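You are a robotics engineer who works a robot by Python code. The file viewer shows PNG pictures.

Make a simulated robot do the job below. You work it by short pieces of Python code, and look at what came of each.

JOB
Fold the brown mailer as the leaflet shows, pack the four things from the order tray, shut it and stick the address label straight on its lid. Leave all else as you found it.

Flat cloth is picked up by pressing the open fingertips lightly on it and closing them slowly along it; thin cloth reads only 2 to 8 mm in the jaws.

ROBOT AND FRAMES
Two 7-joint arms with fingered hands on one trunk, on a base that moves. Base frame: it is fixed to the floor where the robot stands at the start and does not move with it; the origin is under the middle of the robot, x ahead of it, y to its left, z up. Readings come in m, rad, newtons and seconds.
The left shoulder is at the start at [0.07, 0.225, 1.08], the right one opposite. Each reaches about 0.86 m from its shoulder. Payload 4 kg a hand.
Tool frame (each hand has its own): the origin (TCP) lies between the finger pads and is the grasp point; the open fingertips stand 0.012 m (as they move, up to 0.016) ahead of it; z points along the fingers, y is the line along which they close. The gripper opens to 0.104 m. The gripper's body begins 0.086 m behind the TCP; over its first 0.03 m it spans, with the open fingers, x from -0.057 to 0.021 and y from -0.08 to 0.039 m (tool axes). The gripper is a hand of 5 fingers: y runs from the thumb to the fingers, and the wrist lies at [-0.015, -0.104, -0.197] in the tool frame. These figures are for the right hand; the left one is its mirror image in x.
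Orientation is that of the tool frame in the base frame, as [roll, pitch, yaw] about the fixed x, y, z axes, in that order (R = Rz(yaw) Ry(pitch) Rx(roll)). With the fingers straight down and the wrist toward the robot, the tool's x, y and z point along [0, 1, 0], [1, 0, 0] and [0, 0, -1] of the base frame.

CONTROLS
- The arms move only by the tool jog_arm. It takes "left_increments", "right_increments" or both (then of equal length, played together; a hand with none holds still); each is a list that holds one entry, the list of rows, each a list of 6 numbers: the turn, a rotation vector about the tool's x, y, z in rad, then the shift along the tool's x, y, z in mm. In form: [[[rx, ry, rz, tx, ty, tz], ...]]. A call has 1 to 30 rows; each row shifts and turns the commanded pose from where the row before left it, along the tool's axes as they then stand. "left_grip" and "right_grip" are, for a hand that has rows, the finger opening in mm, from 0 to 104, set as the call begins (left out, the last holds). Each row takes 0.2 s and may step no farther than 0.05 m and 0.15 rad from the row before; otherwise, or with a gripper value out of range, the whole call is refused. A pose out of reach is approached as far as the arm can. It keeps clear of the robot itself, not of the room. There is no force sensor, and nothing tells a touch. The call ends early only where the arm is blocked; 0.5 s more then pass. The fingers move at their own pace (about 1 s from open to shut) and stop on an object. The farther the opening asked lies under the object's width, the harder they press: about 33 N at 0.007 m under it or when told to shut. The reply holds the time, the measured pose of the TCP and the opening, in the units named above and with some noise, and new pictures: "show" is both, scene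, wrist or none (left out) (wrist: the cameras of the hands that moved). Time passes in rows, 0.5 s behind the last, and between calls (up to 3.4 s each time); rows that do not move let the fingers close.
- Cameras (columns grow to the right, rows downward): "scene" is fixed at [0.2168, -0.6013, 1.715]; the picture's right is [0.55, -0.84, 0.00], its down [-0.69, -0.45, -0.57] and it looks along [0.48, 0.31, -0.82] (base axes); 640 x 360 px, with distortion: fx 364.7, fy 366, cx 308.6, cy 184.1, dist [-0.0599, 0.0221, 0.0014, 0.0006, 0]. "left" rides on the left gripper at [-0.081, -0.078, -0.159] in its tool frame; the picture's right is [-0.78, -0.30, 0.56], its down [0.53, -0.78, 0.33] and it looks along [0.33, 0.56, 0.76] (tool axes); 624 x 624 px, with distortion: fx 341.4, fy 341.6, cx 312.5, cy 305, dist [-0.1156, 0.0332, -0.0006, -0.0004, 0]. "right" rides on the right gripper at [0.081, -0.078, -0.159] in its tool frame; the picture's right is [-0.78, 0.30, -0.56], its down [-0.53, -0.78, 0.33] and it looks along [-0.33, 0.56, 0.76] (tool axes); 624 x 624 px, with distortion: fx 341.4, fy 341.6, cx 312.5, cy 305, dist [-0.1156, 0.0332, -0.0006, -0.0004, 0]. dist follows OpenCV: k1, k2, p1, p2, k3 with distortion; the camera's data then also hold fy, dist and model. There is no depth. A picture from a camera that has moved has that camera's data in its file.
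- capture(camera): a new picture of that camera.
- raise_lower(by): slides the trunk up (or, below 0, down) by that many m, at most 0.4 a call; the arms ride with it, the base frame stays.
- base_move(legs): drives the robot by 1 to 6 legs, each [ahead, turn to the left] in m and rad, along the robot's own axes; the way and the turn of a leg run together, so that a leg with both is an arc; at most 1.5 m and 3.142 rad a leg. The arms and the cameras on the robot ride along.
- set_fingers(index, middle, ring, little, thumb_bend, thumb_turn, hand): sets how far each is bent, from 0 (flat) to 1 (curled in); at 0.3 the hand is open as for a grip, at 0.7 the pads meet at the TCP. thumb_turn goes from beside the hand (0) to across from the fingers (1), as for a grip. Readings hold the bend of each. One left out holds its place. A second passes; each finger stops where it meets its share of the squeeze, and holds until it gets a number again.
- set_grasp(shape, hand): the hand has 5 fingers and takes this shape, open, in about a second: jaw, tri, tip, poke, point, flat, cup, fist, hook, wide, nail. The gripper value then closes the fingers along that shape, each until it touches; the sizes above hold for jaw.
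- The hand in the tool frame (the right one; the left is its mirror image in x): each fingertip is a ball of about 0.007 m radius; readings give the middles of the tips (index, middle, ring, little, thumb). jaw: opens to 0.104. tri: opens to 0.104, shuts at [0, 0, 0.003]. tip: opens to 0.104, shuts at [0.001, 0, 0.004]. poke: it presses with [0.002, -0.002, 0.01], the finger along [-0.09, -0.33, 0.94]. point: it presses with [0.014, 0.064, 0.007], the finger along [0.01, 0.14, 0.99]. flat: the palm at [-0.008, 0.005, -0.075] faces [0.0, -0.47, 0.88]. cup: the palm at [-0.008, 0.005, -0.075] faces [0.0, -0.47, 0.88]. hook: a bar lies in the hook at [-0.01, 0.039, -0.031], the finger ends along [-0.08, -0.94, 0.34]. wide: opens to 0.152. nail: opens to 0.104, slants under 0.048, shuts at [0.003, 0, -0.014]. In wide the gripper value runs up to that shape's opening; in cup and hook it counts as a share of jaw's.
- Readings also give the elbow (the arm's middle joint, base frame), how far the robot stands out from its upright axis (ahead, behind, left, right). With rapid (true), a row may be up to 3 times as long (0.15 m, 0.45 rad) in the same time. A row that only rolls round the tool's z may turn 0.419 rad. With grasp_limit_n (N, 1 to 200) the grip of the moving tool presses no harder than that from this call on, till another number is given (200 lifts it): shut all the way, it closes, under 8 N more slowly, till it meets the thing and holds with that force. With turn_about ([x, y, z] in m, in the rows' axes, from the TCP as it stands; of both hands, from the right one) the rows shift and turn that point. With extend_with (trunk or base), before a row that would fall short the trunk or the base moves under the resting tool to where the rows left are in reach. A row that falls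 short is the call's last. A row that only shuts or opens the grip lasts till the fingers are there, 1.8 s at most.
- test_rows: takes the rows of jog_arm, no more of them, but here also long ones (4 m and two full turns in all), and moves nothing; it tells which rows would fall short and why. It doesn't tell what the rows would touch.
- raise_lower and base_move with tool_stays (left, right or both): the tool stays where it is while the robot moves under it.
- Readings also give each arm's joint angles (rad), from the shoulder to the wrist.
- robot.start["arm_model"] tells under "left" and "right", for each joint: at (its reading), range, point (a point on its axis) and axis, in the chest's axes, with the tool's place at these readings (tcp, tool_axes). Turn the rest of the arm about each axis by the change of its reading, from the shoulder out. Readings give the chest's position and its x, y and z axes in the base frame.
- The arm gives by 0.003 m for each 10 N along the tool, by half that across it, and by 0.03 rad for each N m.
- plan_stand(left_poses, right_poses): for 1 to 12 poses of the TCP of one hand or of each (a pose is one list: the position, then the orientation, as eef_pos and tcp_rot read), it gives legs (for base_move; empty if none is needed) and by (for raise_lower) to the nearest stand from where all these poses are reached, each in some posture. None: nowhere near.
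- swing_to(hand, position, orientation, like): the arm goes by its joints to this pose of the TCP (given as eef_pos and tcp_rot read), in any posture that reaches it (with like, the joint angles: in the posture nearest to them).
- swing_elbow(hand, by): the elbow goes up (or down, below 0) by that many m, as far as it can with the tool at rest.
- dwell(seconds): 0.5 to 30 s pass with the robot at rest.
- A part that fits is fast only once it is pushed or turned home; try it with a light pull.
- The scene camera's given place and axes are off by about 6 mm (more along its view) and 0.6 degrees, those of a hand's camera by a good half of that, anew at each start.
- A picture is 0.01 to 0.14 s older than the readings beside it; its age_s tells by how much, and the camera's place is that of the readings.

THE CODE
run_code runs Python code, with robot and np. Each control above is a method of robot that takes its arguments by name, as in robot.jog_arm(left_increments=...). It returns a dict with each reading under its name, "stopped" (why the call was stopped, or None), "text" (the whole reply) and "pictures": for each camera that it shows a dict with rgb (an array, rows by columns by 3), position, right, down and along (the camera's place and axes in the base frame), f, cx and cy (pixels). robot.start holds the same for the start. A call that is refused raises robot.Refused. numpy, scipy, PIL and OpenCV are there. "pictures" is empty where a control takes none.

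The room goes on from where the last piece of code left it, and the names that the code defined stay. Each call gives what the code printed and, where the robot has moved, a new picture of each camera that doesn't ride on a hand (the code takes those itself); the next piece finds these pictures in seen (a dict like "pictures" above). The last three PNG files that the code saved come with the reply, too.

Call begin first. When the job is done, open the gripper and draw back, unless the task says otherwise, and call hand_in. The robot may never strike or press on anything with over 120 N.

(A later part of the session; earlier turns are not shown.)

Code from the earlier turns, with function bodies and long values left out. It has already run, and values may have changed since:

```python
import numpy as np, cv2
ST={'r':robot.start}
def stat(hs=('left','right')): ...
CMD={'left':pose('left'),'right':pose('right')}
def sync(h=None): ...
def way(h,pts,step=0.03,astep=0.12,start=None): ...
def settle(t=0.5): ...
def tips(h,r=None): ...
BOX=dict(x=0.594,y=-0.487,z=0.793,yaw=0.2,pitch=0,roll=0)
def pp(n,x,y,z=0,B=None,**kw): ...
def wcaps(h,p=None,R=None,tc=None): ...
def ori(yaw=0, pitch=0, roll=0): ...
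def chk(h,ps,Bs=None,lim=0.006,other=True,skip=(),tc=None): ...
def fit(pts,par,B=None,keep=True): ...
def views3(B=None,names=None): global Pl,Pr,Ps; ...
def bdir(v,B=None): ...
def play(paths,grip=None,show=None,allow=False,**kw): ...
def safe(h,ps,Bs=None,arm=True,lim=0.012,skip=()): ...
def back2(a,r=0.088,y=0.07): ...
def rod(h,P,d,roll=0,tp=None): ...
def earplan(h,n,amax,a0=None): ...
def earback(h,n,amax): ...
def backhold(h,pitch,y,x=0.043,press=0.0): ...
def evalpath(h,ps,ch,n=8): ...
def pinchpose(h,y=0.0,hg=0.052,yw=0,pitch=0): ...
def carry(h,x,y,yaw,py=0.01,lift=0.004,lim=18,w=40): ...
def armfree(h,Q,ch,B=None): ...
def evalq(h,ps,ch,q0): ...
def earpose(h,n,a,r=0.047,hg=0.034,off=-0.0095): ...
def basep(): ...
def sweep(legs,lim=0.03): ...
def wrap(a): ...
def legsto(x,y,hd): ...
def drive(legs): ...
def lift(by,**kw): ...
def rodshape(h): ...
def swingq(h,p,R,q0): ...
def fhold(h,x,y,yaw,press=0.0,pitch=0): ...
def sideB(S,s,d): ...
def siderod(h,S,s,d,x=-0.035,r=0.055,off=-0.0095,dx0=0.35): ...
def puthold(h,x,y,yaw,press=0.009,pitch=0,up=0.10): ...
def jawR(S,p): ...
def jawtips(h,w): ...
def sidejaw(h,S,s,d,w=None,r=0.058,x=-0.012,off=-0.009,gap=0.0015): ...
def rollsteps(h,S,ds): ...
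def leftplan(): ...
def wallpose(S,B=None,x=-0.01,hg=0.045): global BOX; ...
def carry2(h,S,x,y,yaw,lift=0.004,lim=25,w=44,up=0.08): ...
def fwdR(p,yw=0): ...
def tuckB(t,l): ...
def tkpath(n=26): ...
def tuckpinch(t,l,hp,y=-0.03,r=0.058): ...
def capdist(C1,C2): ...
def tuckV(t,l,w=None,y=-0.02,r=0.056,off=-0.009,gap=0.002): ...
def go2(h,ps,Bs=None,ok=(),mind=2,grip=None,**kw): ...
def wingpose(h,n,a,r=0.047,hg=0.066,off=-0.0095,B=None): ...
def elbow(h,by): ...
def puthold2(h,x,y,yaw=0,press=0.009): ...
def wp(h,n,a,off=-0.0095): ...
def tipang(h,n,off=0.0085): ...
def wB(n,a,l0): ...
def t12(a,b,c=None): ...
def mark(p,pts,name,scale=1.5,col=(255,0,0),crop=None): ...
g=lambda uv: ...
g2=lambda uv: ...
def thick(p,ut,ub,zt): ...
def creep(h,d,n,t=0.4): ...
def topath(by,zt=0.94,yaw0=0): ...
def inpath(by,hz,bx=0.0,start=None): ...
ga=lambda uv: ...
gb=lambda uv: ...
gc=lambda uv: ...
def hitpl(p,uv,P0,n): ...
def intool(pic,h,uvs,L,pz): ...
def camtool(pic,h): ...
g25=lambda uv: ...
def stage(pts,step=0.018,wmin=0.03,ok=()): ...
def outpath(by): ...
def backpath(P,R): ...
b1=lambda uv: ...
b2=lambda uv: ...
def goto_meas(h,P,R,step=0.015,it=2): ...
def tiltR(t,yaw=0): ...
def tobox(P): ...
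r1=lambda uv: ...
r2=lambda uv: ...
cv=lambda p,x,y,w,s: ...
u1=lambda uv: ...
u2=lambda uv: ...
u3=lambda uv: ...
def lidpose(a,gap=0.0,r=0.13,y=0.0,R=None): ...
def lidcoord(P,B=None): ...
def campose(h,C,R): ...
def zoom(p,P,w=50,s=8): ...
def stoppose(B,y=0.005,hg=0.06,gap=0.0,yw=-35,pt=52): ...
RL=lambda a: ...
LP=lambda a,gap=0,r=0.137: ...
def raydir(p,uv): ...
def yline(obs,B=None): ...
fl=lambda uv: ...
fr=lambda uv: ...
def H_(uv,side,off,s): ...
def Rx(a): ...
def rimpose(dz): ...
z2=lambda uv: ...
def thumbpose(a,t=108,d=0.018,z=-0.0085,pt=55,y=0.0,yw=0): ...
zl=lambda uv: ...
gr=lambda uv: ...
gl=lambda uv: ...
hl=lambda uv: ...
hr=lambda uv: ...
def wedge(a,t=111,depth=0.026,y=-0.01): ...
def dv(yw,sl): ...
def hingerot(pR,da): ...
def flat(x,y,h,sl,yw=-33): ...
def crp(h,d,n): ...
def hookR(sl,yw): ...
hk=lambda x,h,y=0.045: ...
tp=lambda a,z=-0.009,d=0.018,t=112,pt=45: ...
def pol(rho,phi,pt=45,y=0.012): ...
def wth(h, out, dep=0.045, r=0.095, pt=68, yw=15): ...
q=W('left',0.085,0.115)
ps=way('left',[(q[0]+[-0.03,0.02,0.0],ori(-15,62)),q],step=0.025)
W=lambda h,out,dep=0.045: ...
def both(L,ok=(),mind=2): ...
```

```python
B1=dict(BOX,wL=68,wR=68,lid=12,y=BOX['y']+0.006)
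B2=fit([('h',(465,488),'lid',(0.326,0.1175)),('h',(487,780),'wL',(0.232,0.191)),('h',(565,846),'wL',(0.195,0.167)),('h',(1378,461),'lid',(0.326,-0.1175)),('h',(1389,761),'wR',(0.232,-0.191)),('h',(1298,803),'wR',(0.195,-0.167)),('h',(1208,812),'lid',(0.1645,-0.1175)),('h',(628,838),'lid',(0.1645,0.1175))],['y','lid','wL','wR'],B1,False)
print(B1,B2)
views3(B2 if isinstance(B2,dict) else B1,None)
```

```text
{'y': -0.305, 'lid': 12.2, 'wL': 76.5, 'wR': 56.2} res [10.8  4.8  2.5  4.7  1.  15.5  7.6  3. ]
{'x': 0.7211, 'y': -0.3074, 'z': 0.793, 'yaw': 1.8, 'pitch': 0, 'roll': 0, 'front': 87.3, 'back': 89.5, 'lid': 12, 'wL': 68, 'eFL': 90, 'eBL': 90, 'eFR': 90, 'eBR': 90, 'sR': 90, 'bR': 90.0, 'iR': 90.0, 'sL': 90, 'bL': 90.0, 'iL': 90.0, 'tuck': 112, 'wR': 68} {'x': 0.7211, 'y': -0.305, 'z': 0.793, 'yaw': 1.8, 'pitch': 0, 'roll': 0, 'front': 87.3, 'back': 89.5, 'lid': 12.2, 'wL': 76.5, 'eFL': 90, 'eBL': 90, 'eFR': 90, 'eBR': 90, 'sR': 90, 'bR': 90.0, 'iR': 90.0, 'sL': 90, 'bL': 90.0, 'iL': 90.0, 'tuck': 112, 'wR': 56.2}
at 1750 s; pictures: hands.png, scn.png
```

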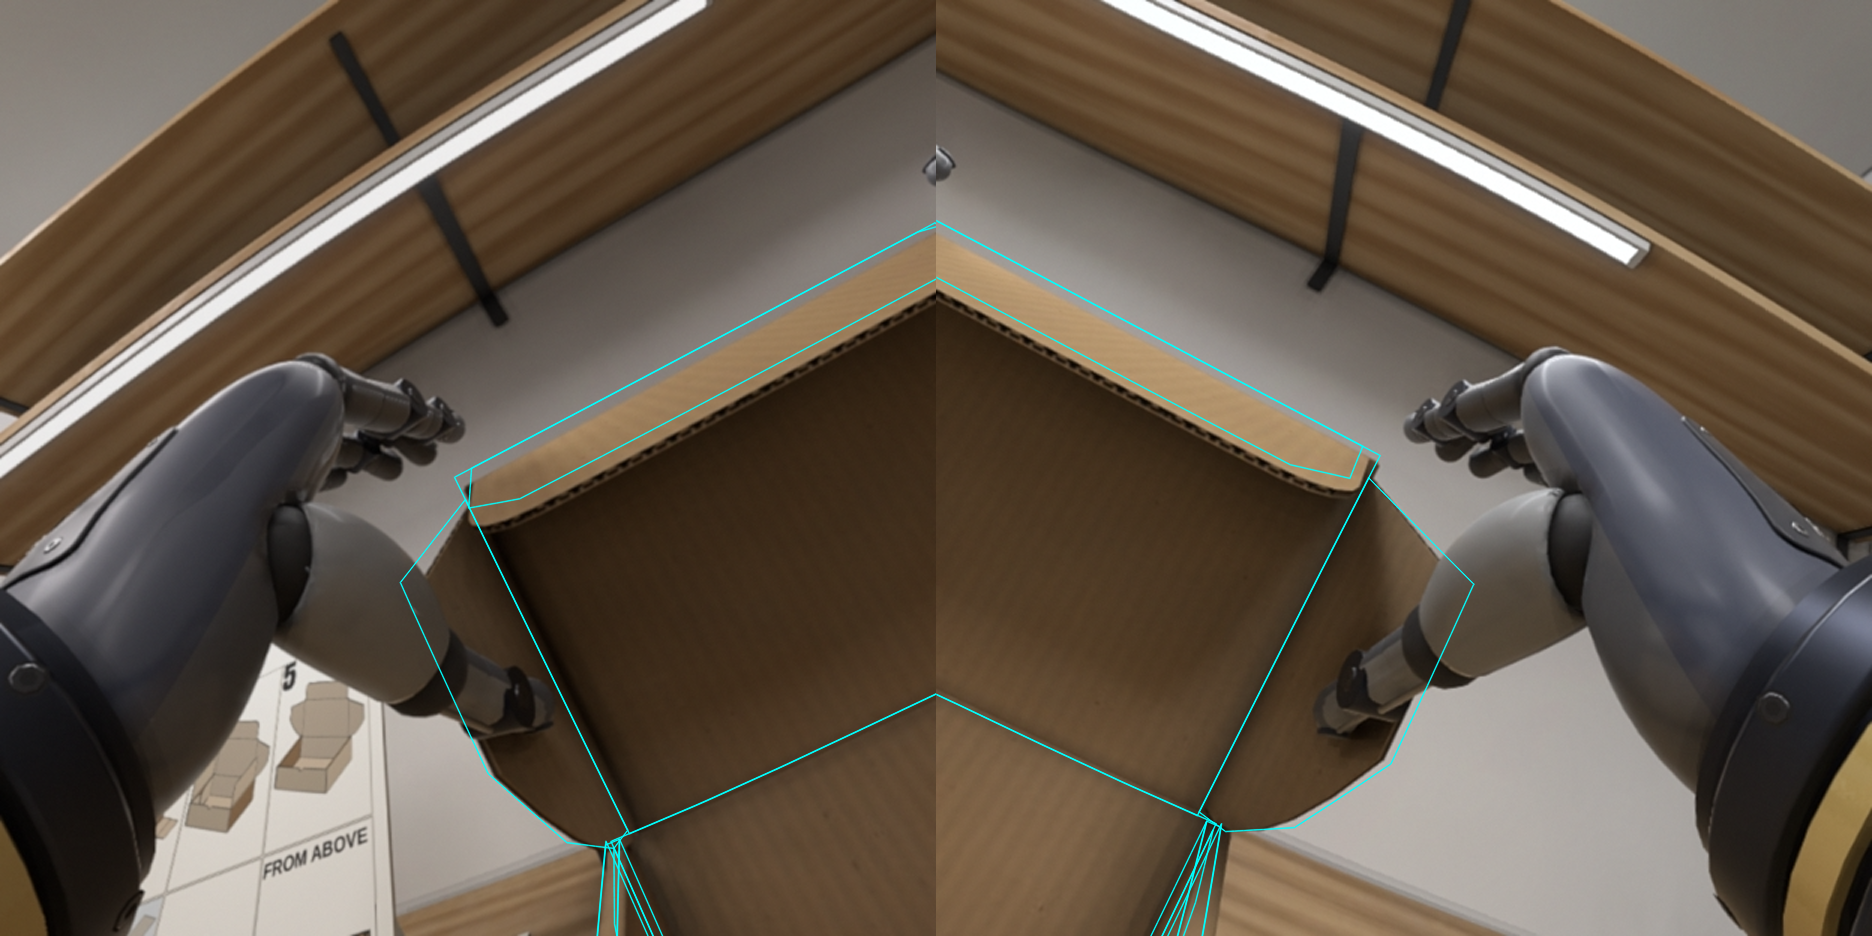

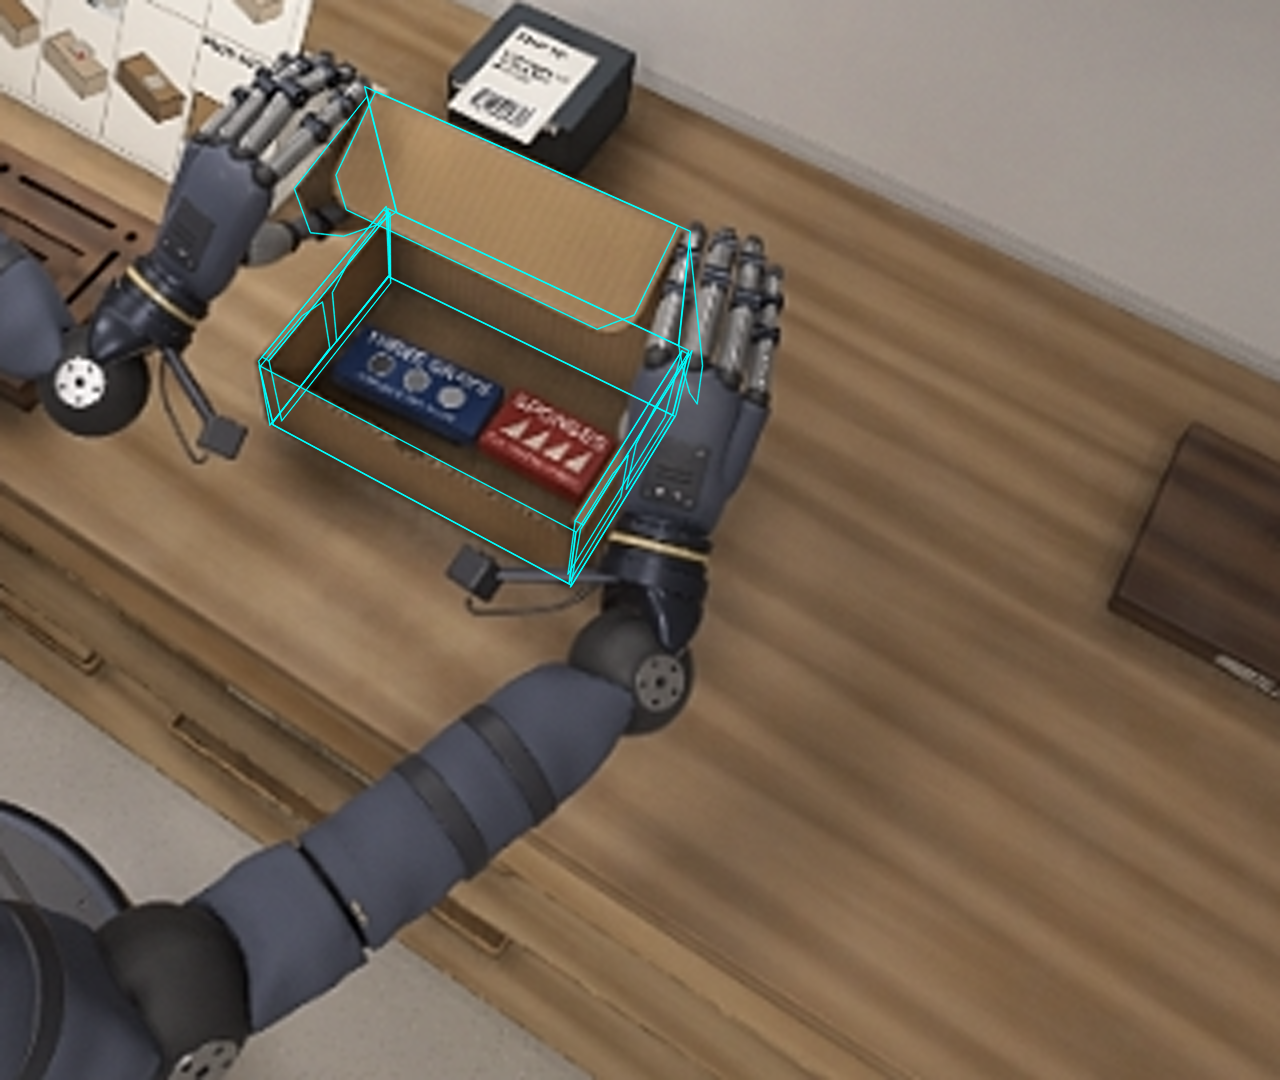

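```python
BOX.update(y=-0.305,lid=13,wL=76,wR=57,tuck=115)
def two(L,Rr,ok=(),mind=2,n=None):
    T={'left':[W('left',*a) for a in L],'right':[W('right',*a) for a in Rr]}
    P={}
    for h in T:
        pts=[CMD[h]]+T[h];P[h]=[]
        for (p0,_),(p1,R1) in zip(pts[:-1],pts[1:]):
            P[h]+=[(p0+(p1-p0)*k/n,R1) for k in range(1,n+1)]
    for h in P:
        w=safe(h,P[h]);bad={k:v for k,v in w.items() if v[1]<mind and k not in ok}
        if bad: raise RuntimeError(str(bad))
    play(P);settle()
    print(np.round([tobox(tips(h)[4]) for h in P],4).tolist())
two([(0.088,0.05)],[(0.098,0.05)],ok=('wL','wR'),n=8)
settle(1.0)
views3(dict(BOX,wL=90,wR=73),None)
```

```text
left near: {'lid': ('f12', 11, 0), 'wL': ('t2', 3, 0), 'tuck': ('f12', 11, 2)}
left every row is in reach
right near: {'lid': ('f02', 11, 0), 'wR': ('t2', 5, 0), 'tuck': ('f02', 11, 2)}
right every row is in reach
[[0.018, 0.0878, 0.1486], [0.0167, -0.1009, 0.1467]]
at 1754 s; pictures: scene, hands.png, scn.png
```

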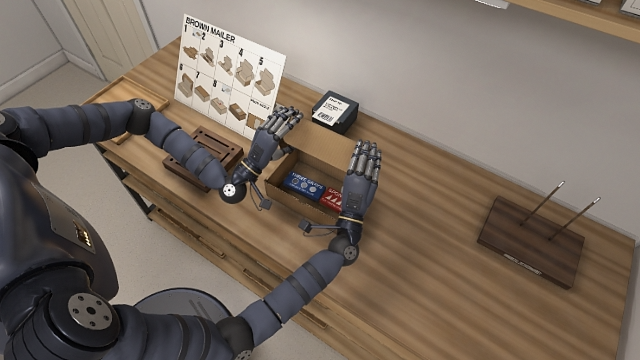

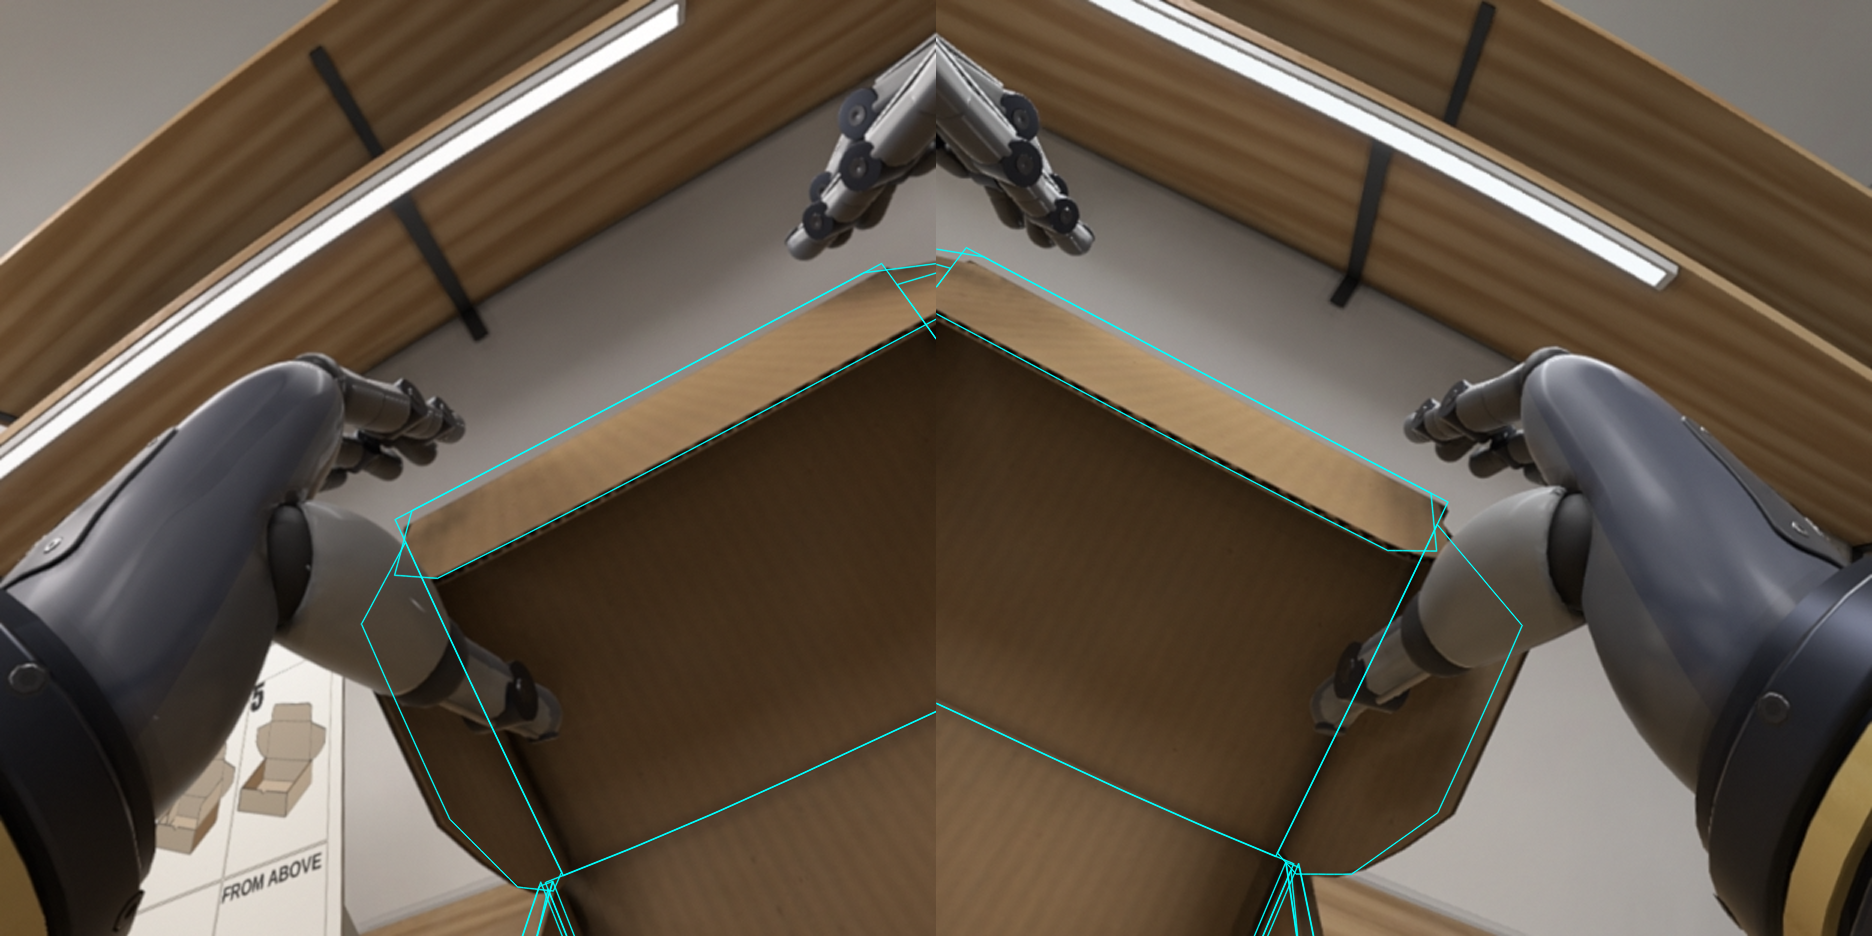

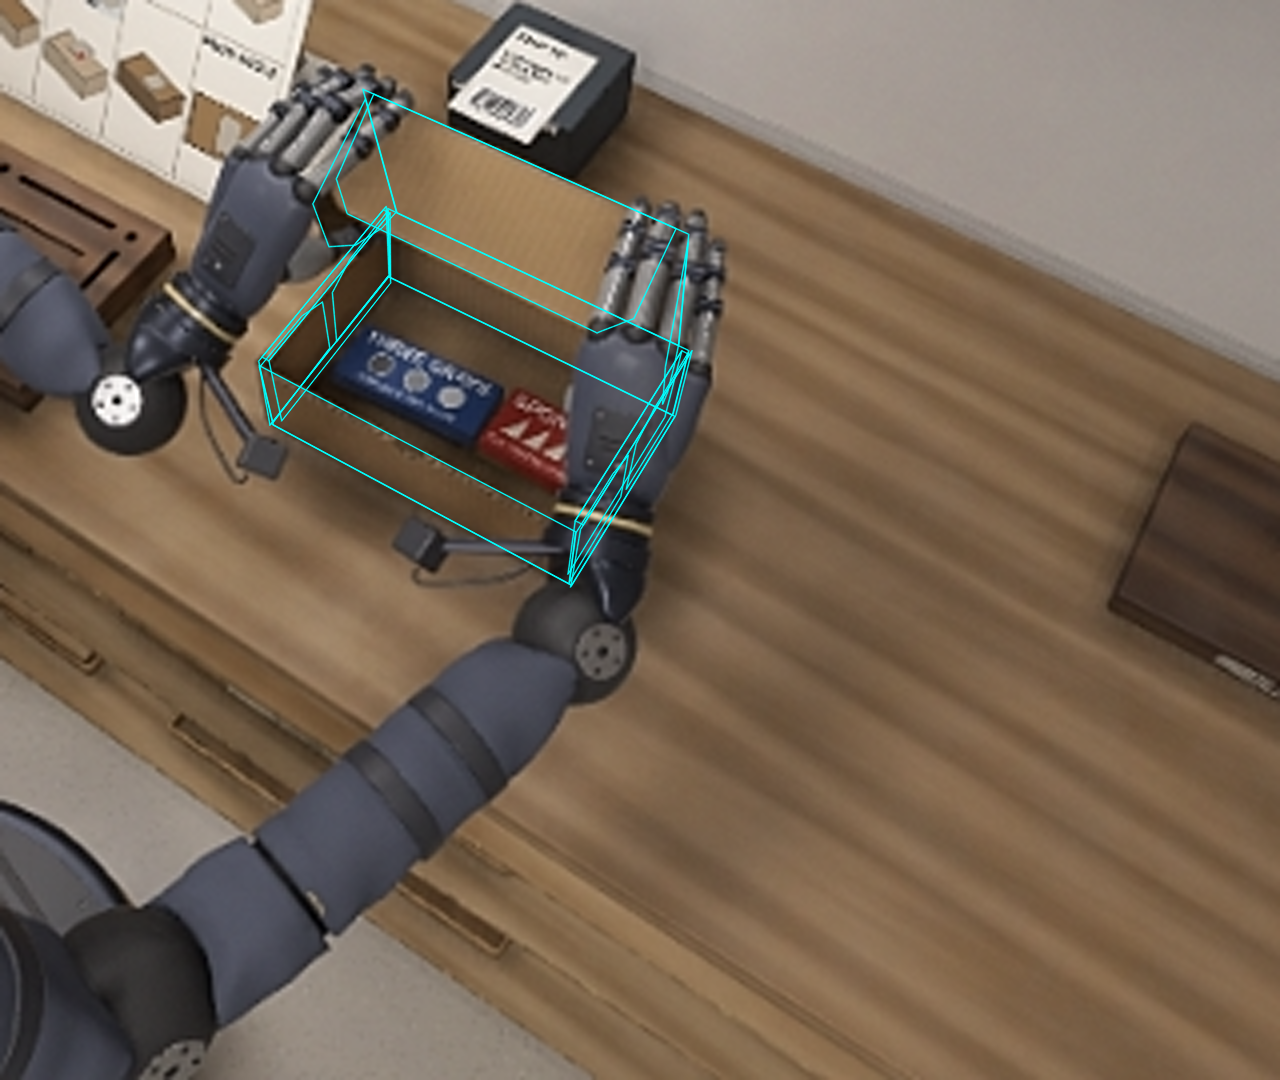

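```python
BOX.update(wL=86,wR=68)
two([(0.095,0.051)],[(0.112,0.030)],ok=('wL','wR'),n=5)
two([(0.104,0.051),(0.124,0.050),(0.142,0.048)],[(0.119,0.030),(0.120,0.030),(0.121,0.030)],ok=('wL','wR'),n=5)
views3(dict(BOX,wL=57,wR=66),None)
```

```text
left near: {}
left every row is in reach
right near: {'lid': ('f02', 12, 0), 'tuck': ('f02', 12, 0), 'wR': ('t2', 8, 4)}
right every row is in reach
[[0.0173, 0.0945, 0.147], [0.0376, -0.1129, 0.1503]]
left near: {'wL': ('t1', -10, 8)}
left every row is in reach
right near: {'wR': ('t2', -1, 13)}
right every row is in reach
right at [ 0.7687 -0.4266  1.0013] err mm [-0.3 -3.5 -0.8] deg [0.4 0.2 0.1] w 0.0983
[[0.0186, 0.1405, 0.147], [0.0335, -0.1264, 0.1478]]
at 1760 s; pictures: scene, hands.png, scn.png
```

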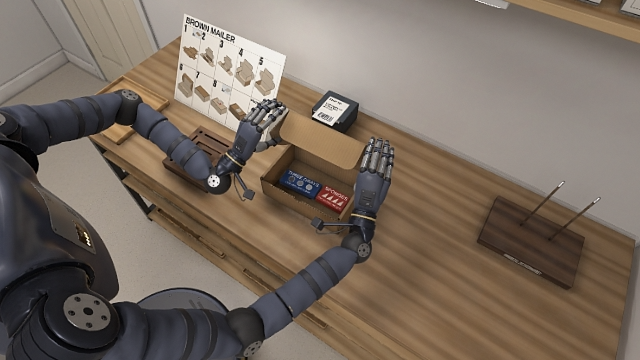

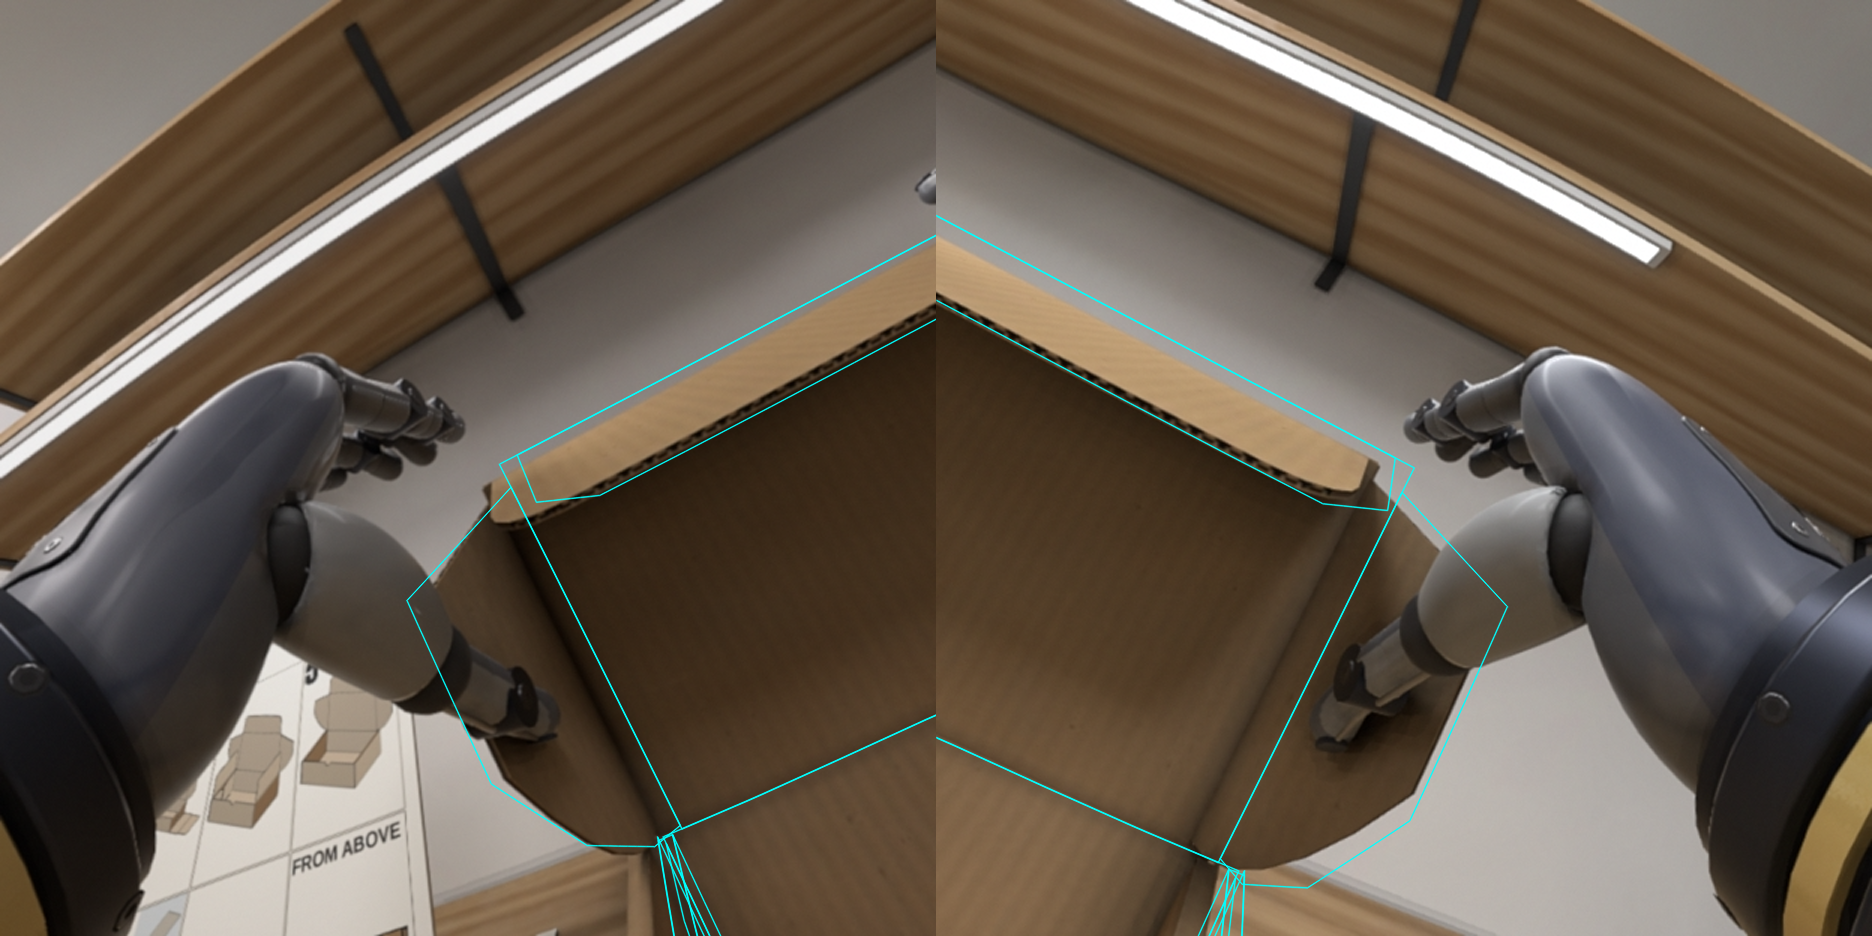

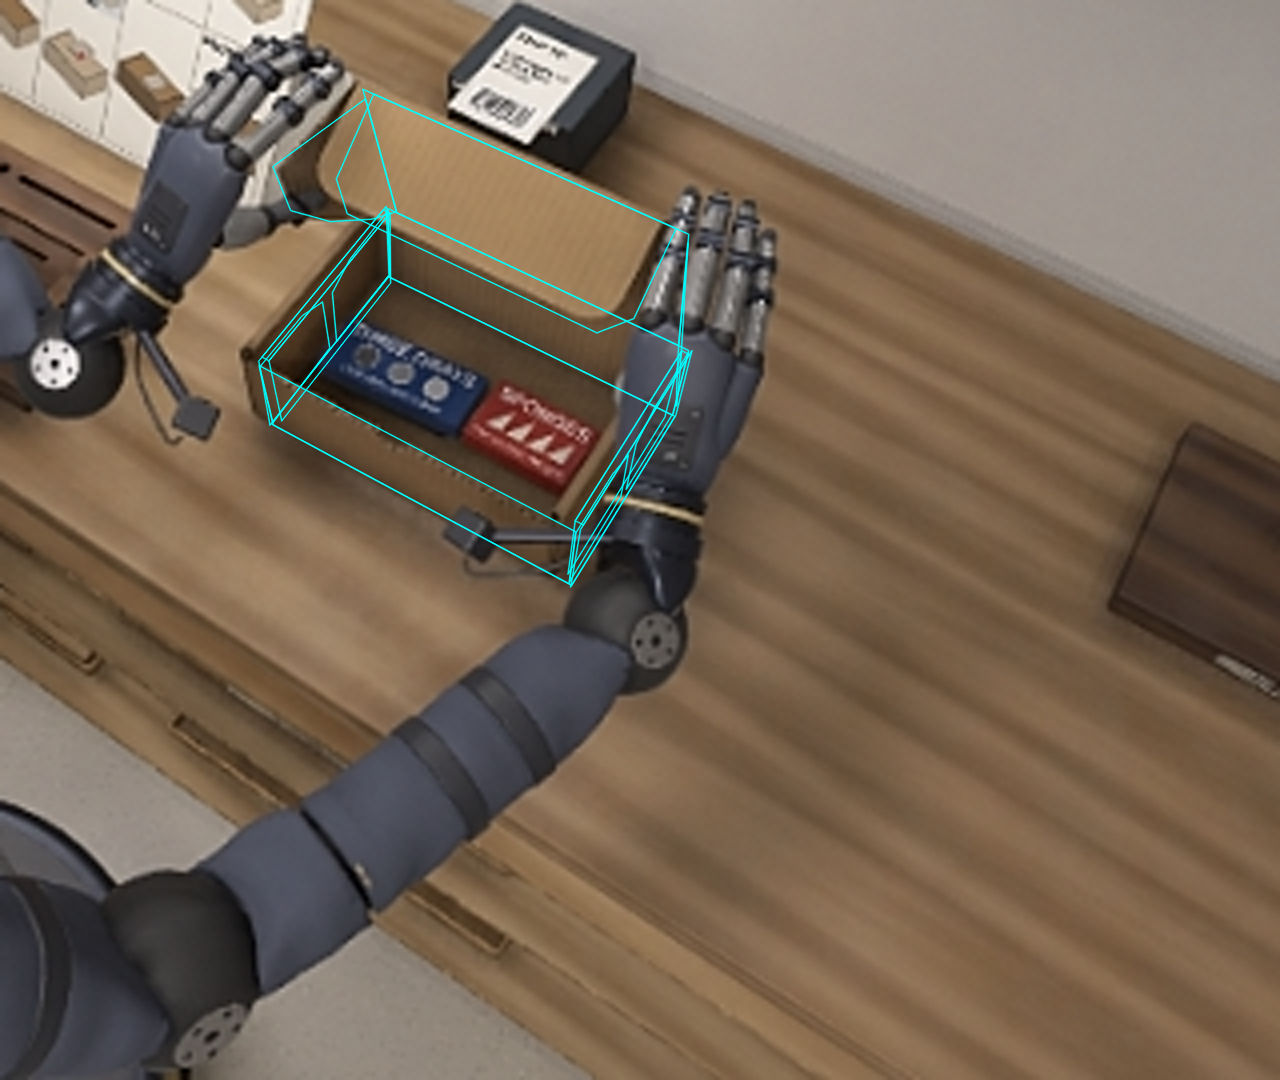

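```python
BOX.update(y=BOX['y']+0.012,lid=11,wL=70,wR=55)
two([(0.098,0.052)],[(0.105,0.036)],ok=('wL','wR'),n=8)
settle(1.0)
views3(dict(BOX,wL=79,wR=60),None)
```

```text
left near: {'wL': ('t2', 1, 0)}
left every row is in reach
right near: {'wR': ('t2', 0, 0)}
right every row is in reach
[[0.0173, 0.0986, 0.1495], [0.0327, -0.1068, 0.1535]]
at 1763 s; pictures: scene, hands.png, scn.png
```

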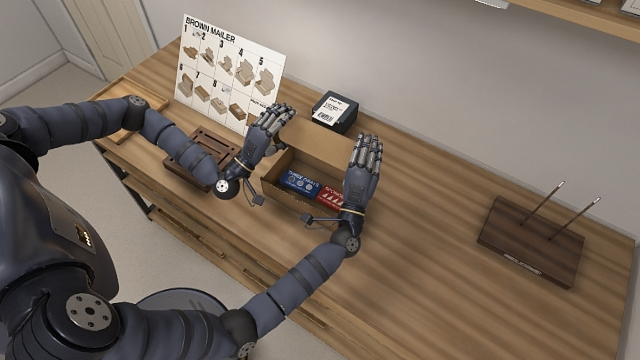

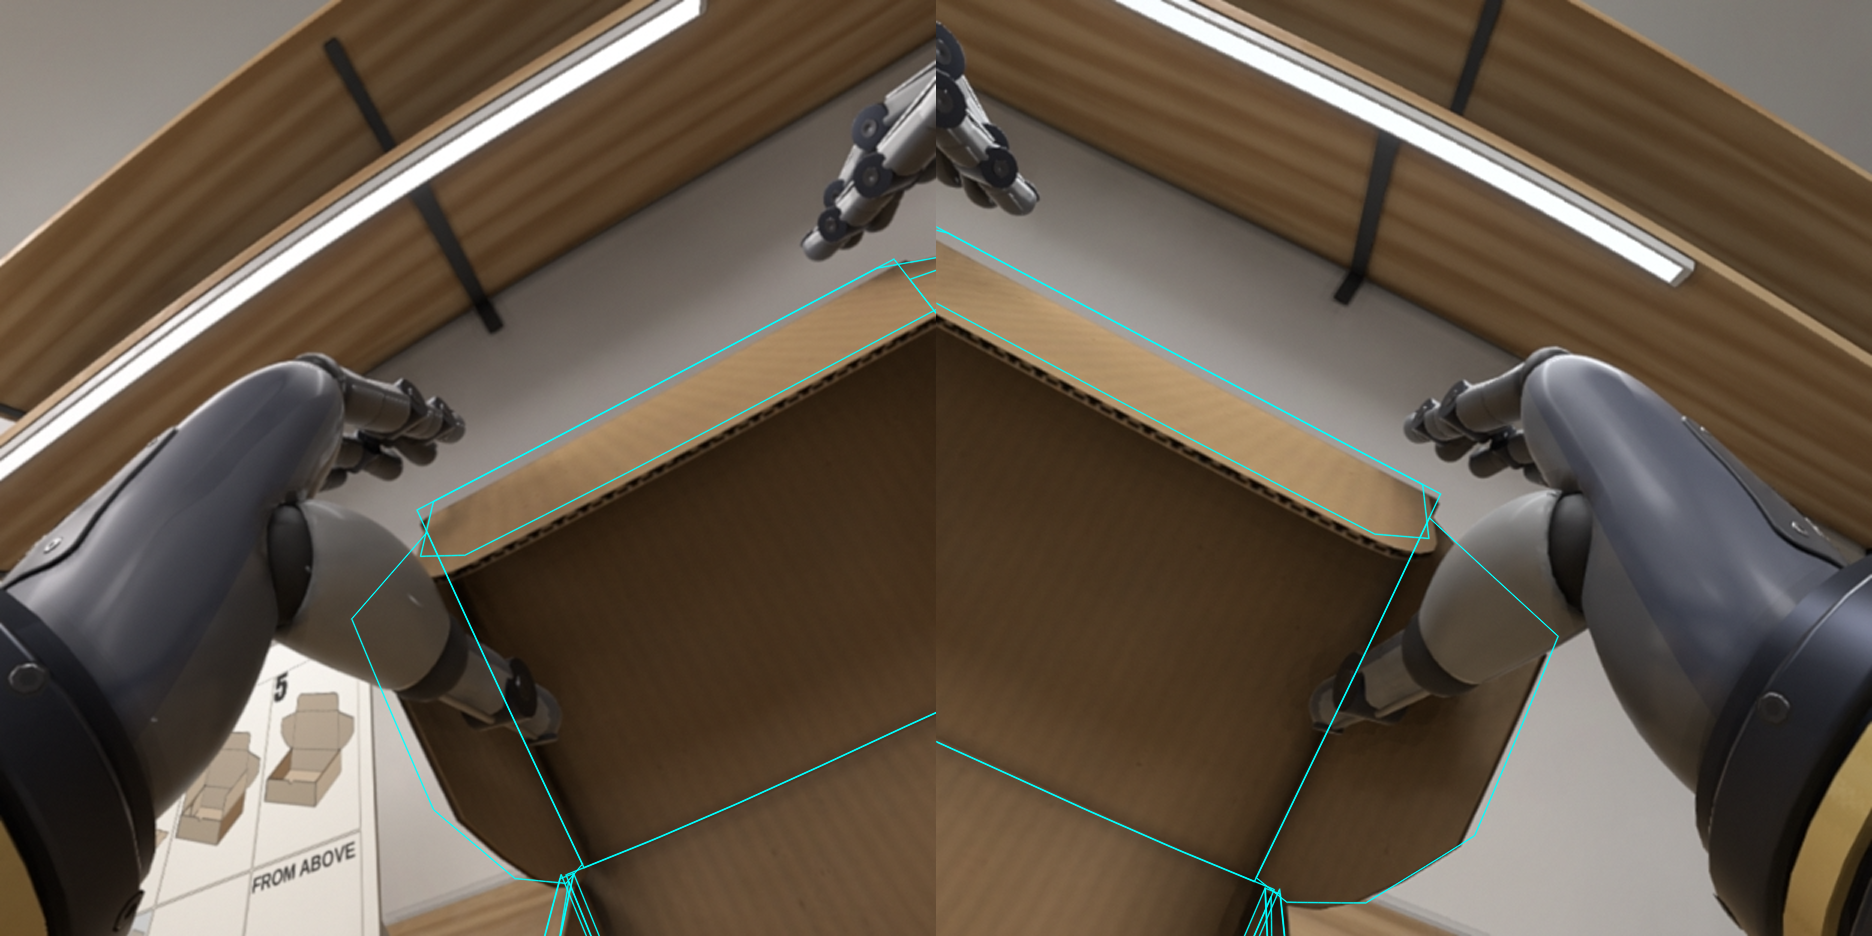

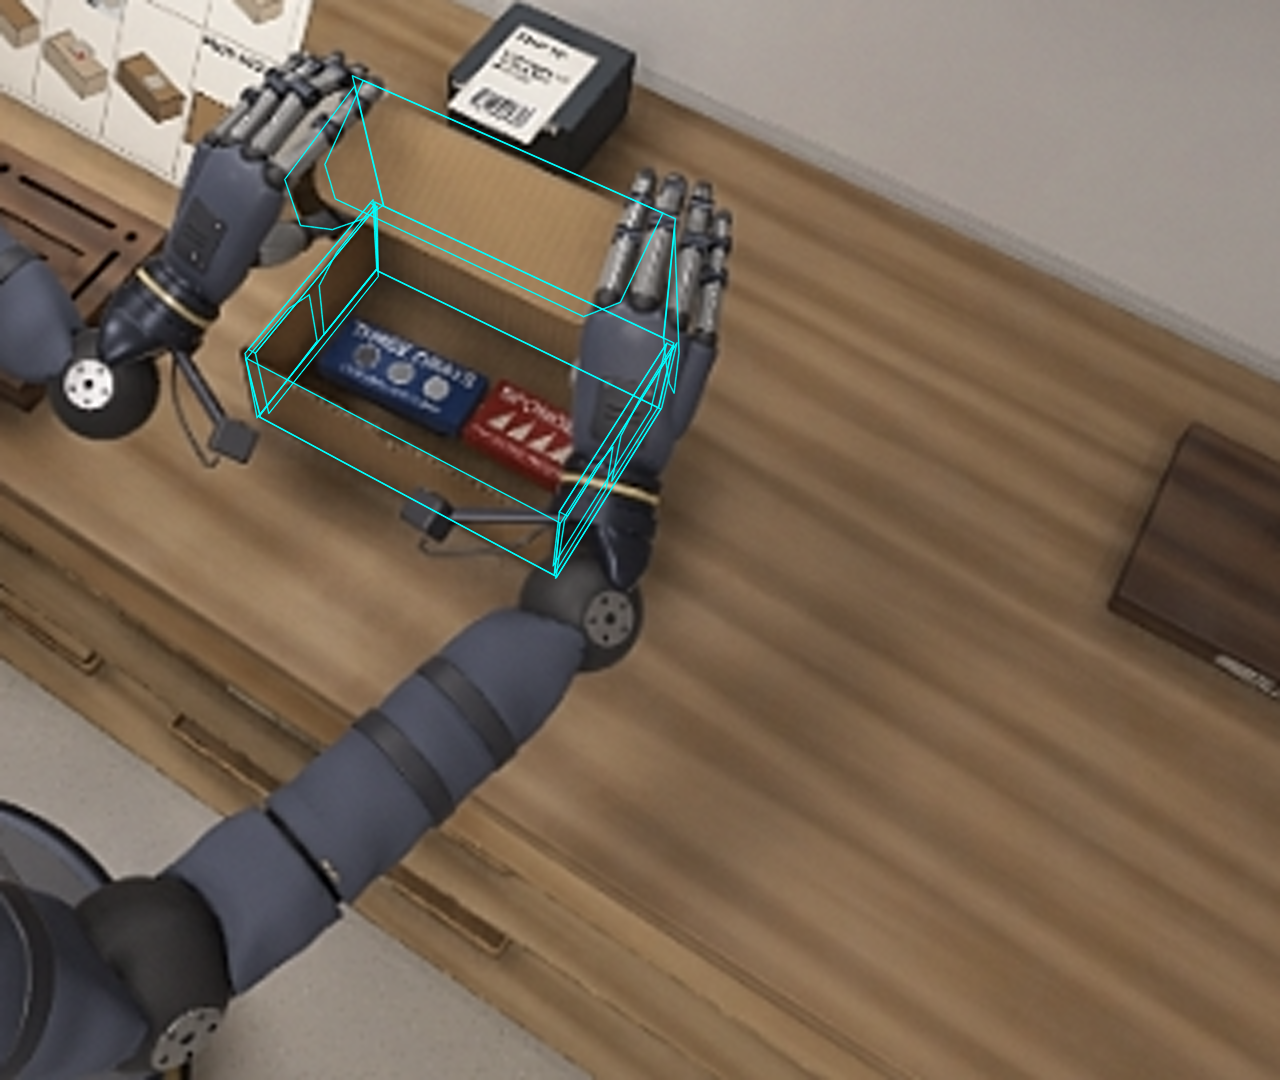

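```python
BOX.update(lid=12,wL=86,wR=64)
two([(0.10,0.046)],[(0.110,0.012)],ok=('wL','wR','lid'),n=6)
two([(0.108,0.045),(0.126,0.043),(0.146,0.041)],[(0.113,0.011),(0.113,0.010),(0.113,0.009)],ok=('wL','wR','lid'),n=5)
views3(dict(BOX,wL=50,wR=60,lid=10.5),None)
```

```text
left near: {'wL': ('t1', 9, 4)}
left every row is in reach
right near: {'tuck': ('t0', 9, 5), 'wR': ('t2', 3, 5), 'lid': ('t2', 4, 5)}
right every row is in reach
[[0.0219, 0.0998, 0.1485], [0.0536, -0.1107, 0.156]]
left near: {'wL': ('t1', -10, 7)}
left every row is in reach
right near: {'lid': ('t2', 1, 10), 'tuck': ('t0', 9, 0), 'wR': ('t2', -1, 14)}
right every row is in reach
[[0.0273, 0.1473, 0.1524], [0.0589, -0.1155, 0.1615]]
at 1771 s; pictures: scene, hands.png, scn.png
```

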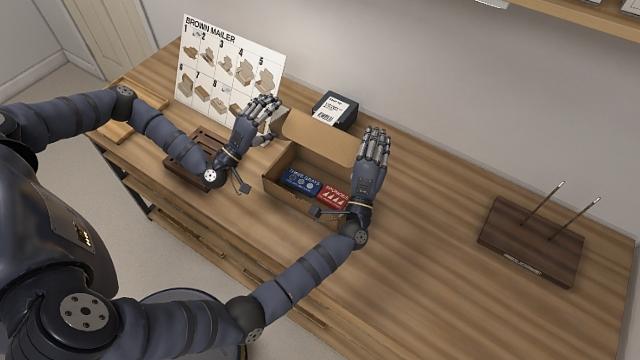

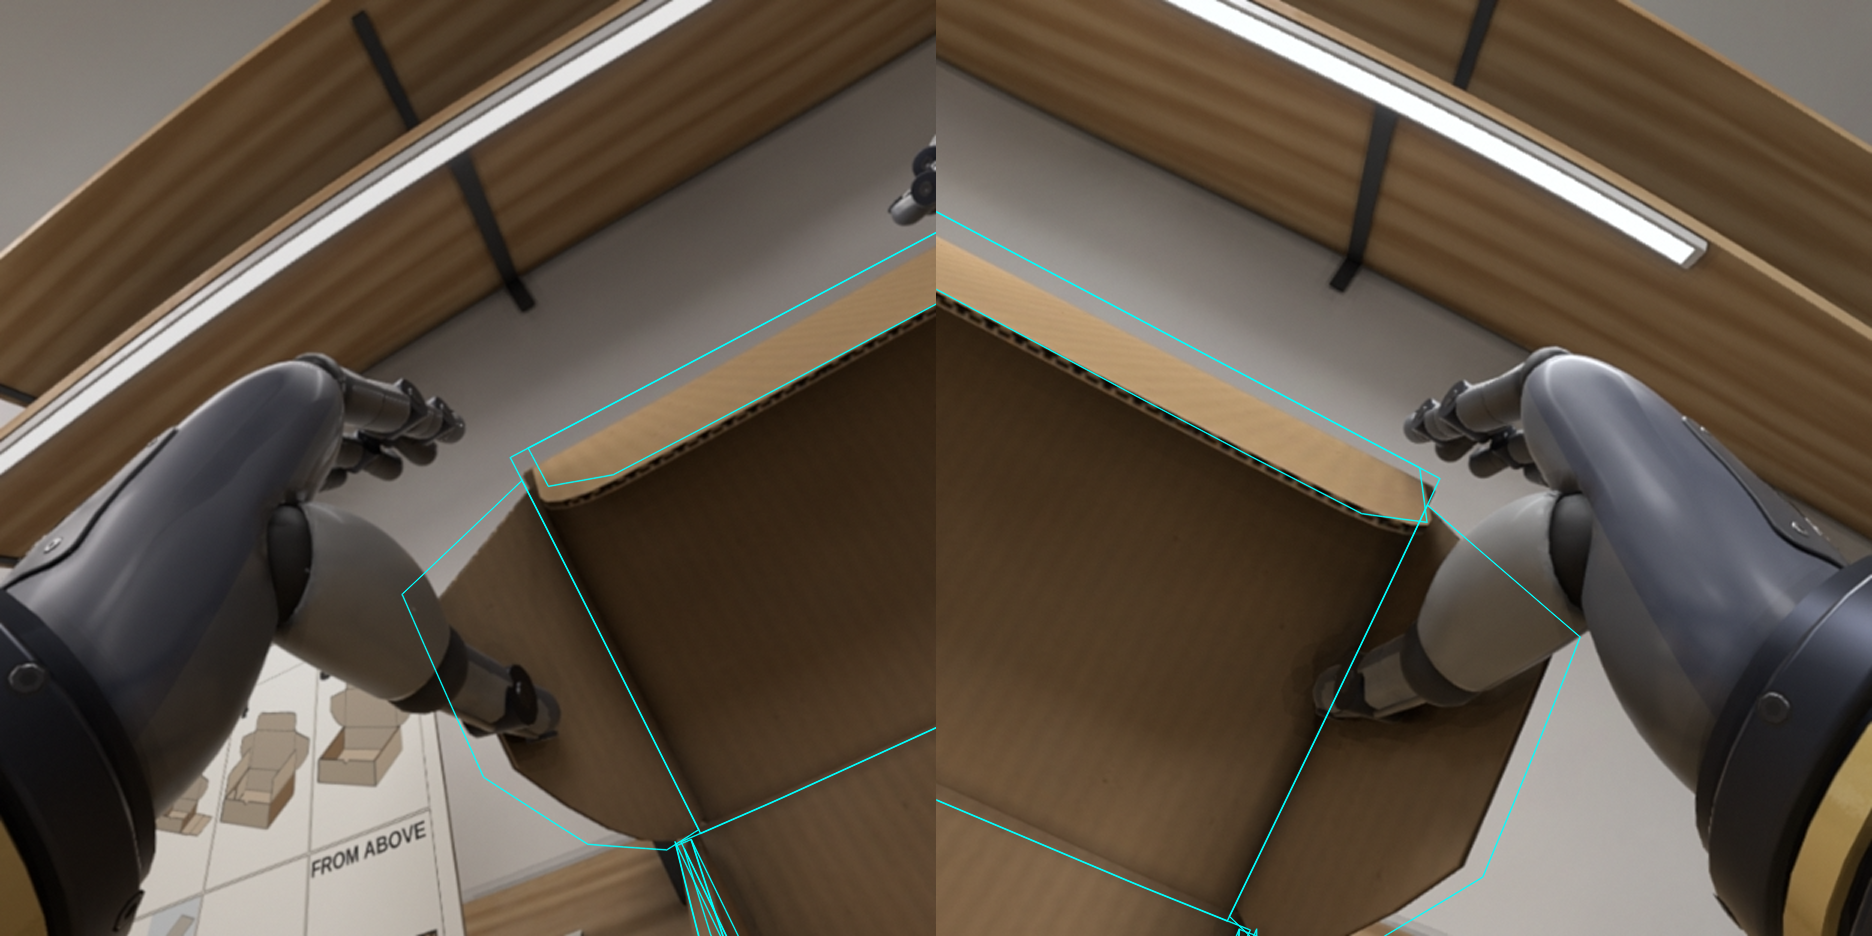

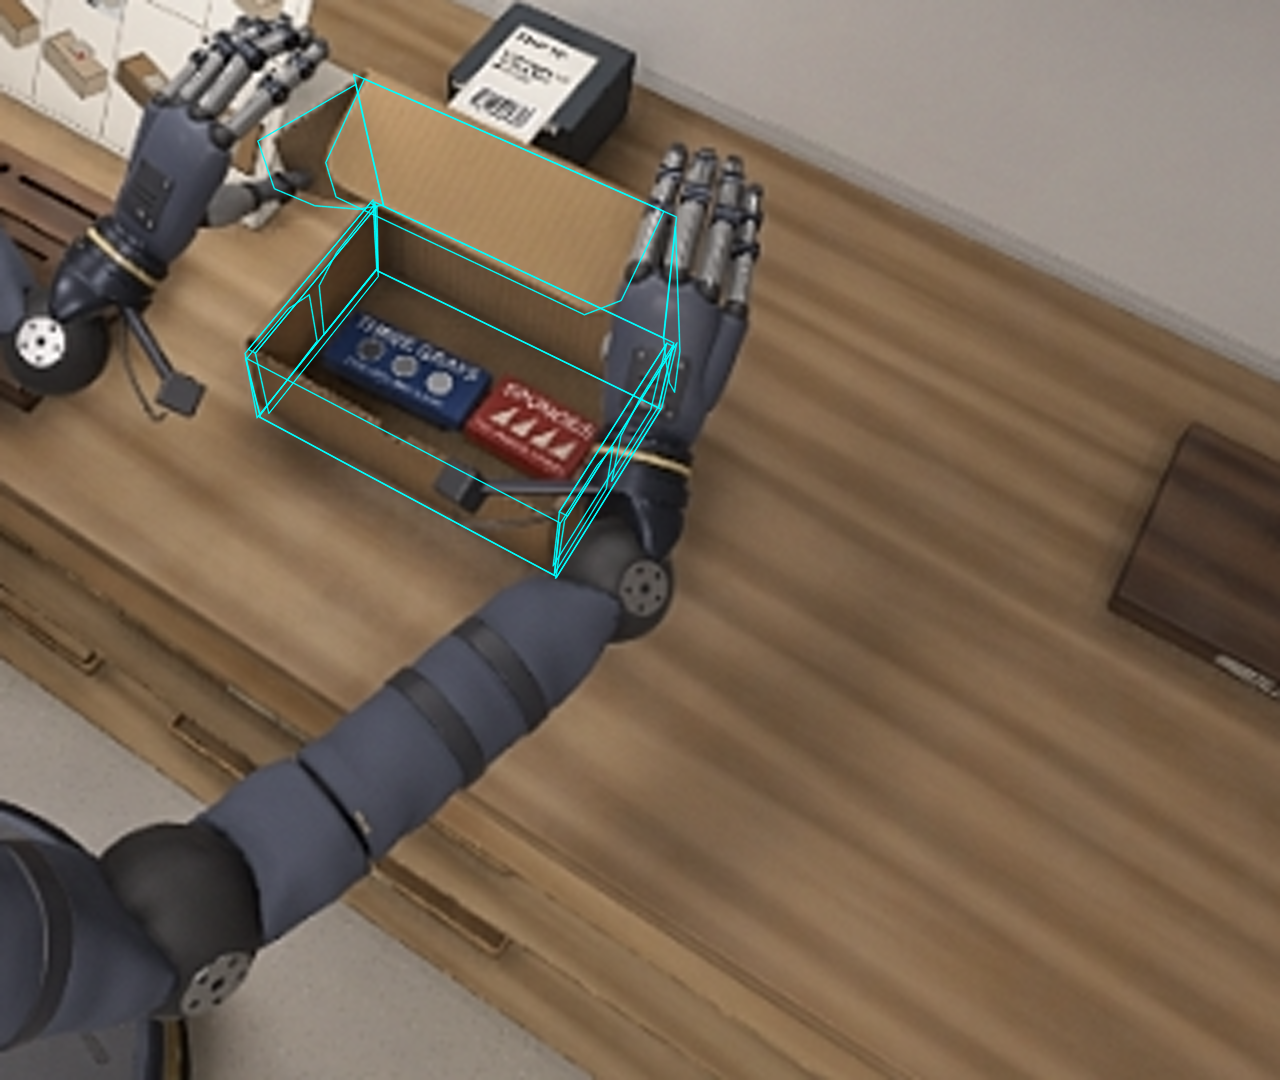

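```python
two([(0.10,0.047)],[(0.106,0.035)],ok=('wL','wR','lid'),n=10)
BOX.update(x=BOX['x']+0.007,lid=13,wL=72,wR=64)
two([(0.10,0.11)],[(0.10,0.11)],ok=('wL','wR','lid'),n=6)
settle(1.0)
views3(BOX,None)
```

```text
left near: {'wL': ('t1', -10, 5)}
left every row is in reach
right near: {'lid': ('t2', 0, 0), 'tuck': ('t0', 9, 0), 'wR': ('t2', -1, 0)}
right every row is in reach
[[0.0226, 0.1036, 0.15], [0.032, -0.1094, 0.1525]]
left near: {}
left every row is in reach
right near: {}
right every row is in reach
[[-0.0406, 0.0996, 0.1346], [-0.0419, -0.1029, 0.1345]]
at 1778 s; pictures: scene, hands.png, scn.png
```

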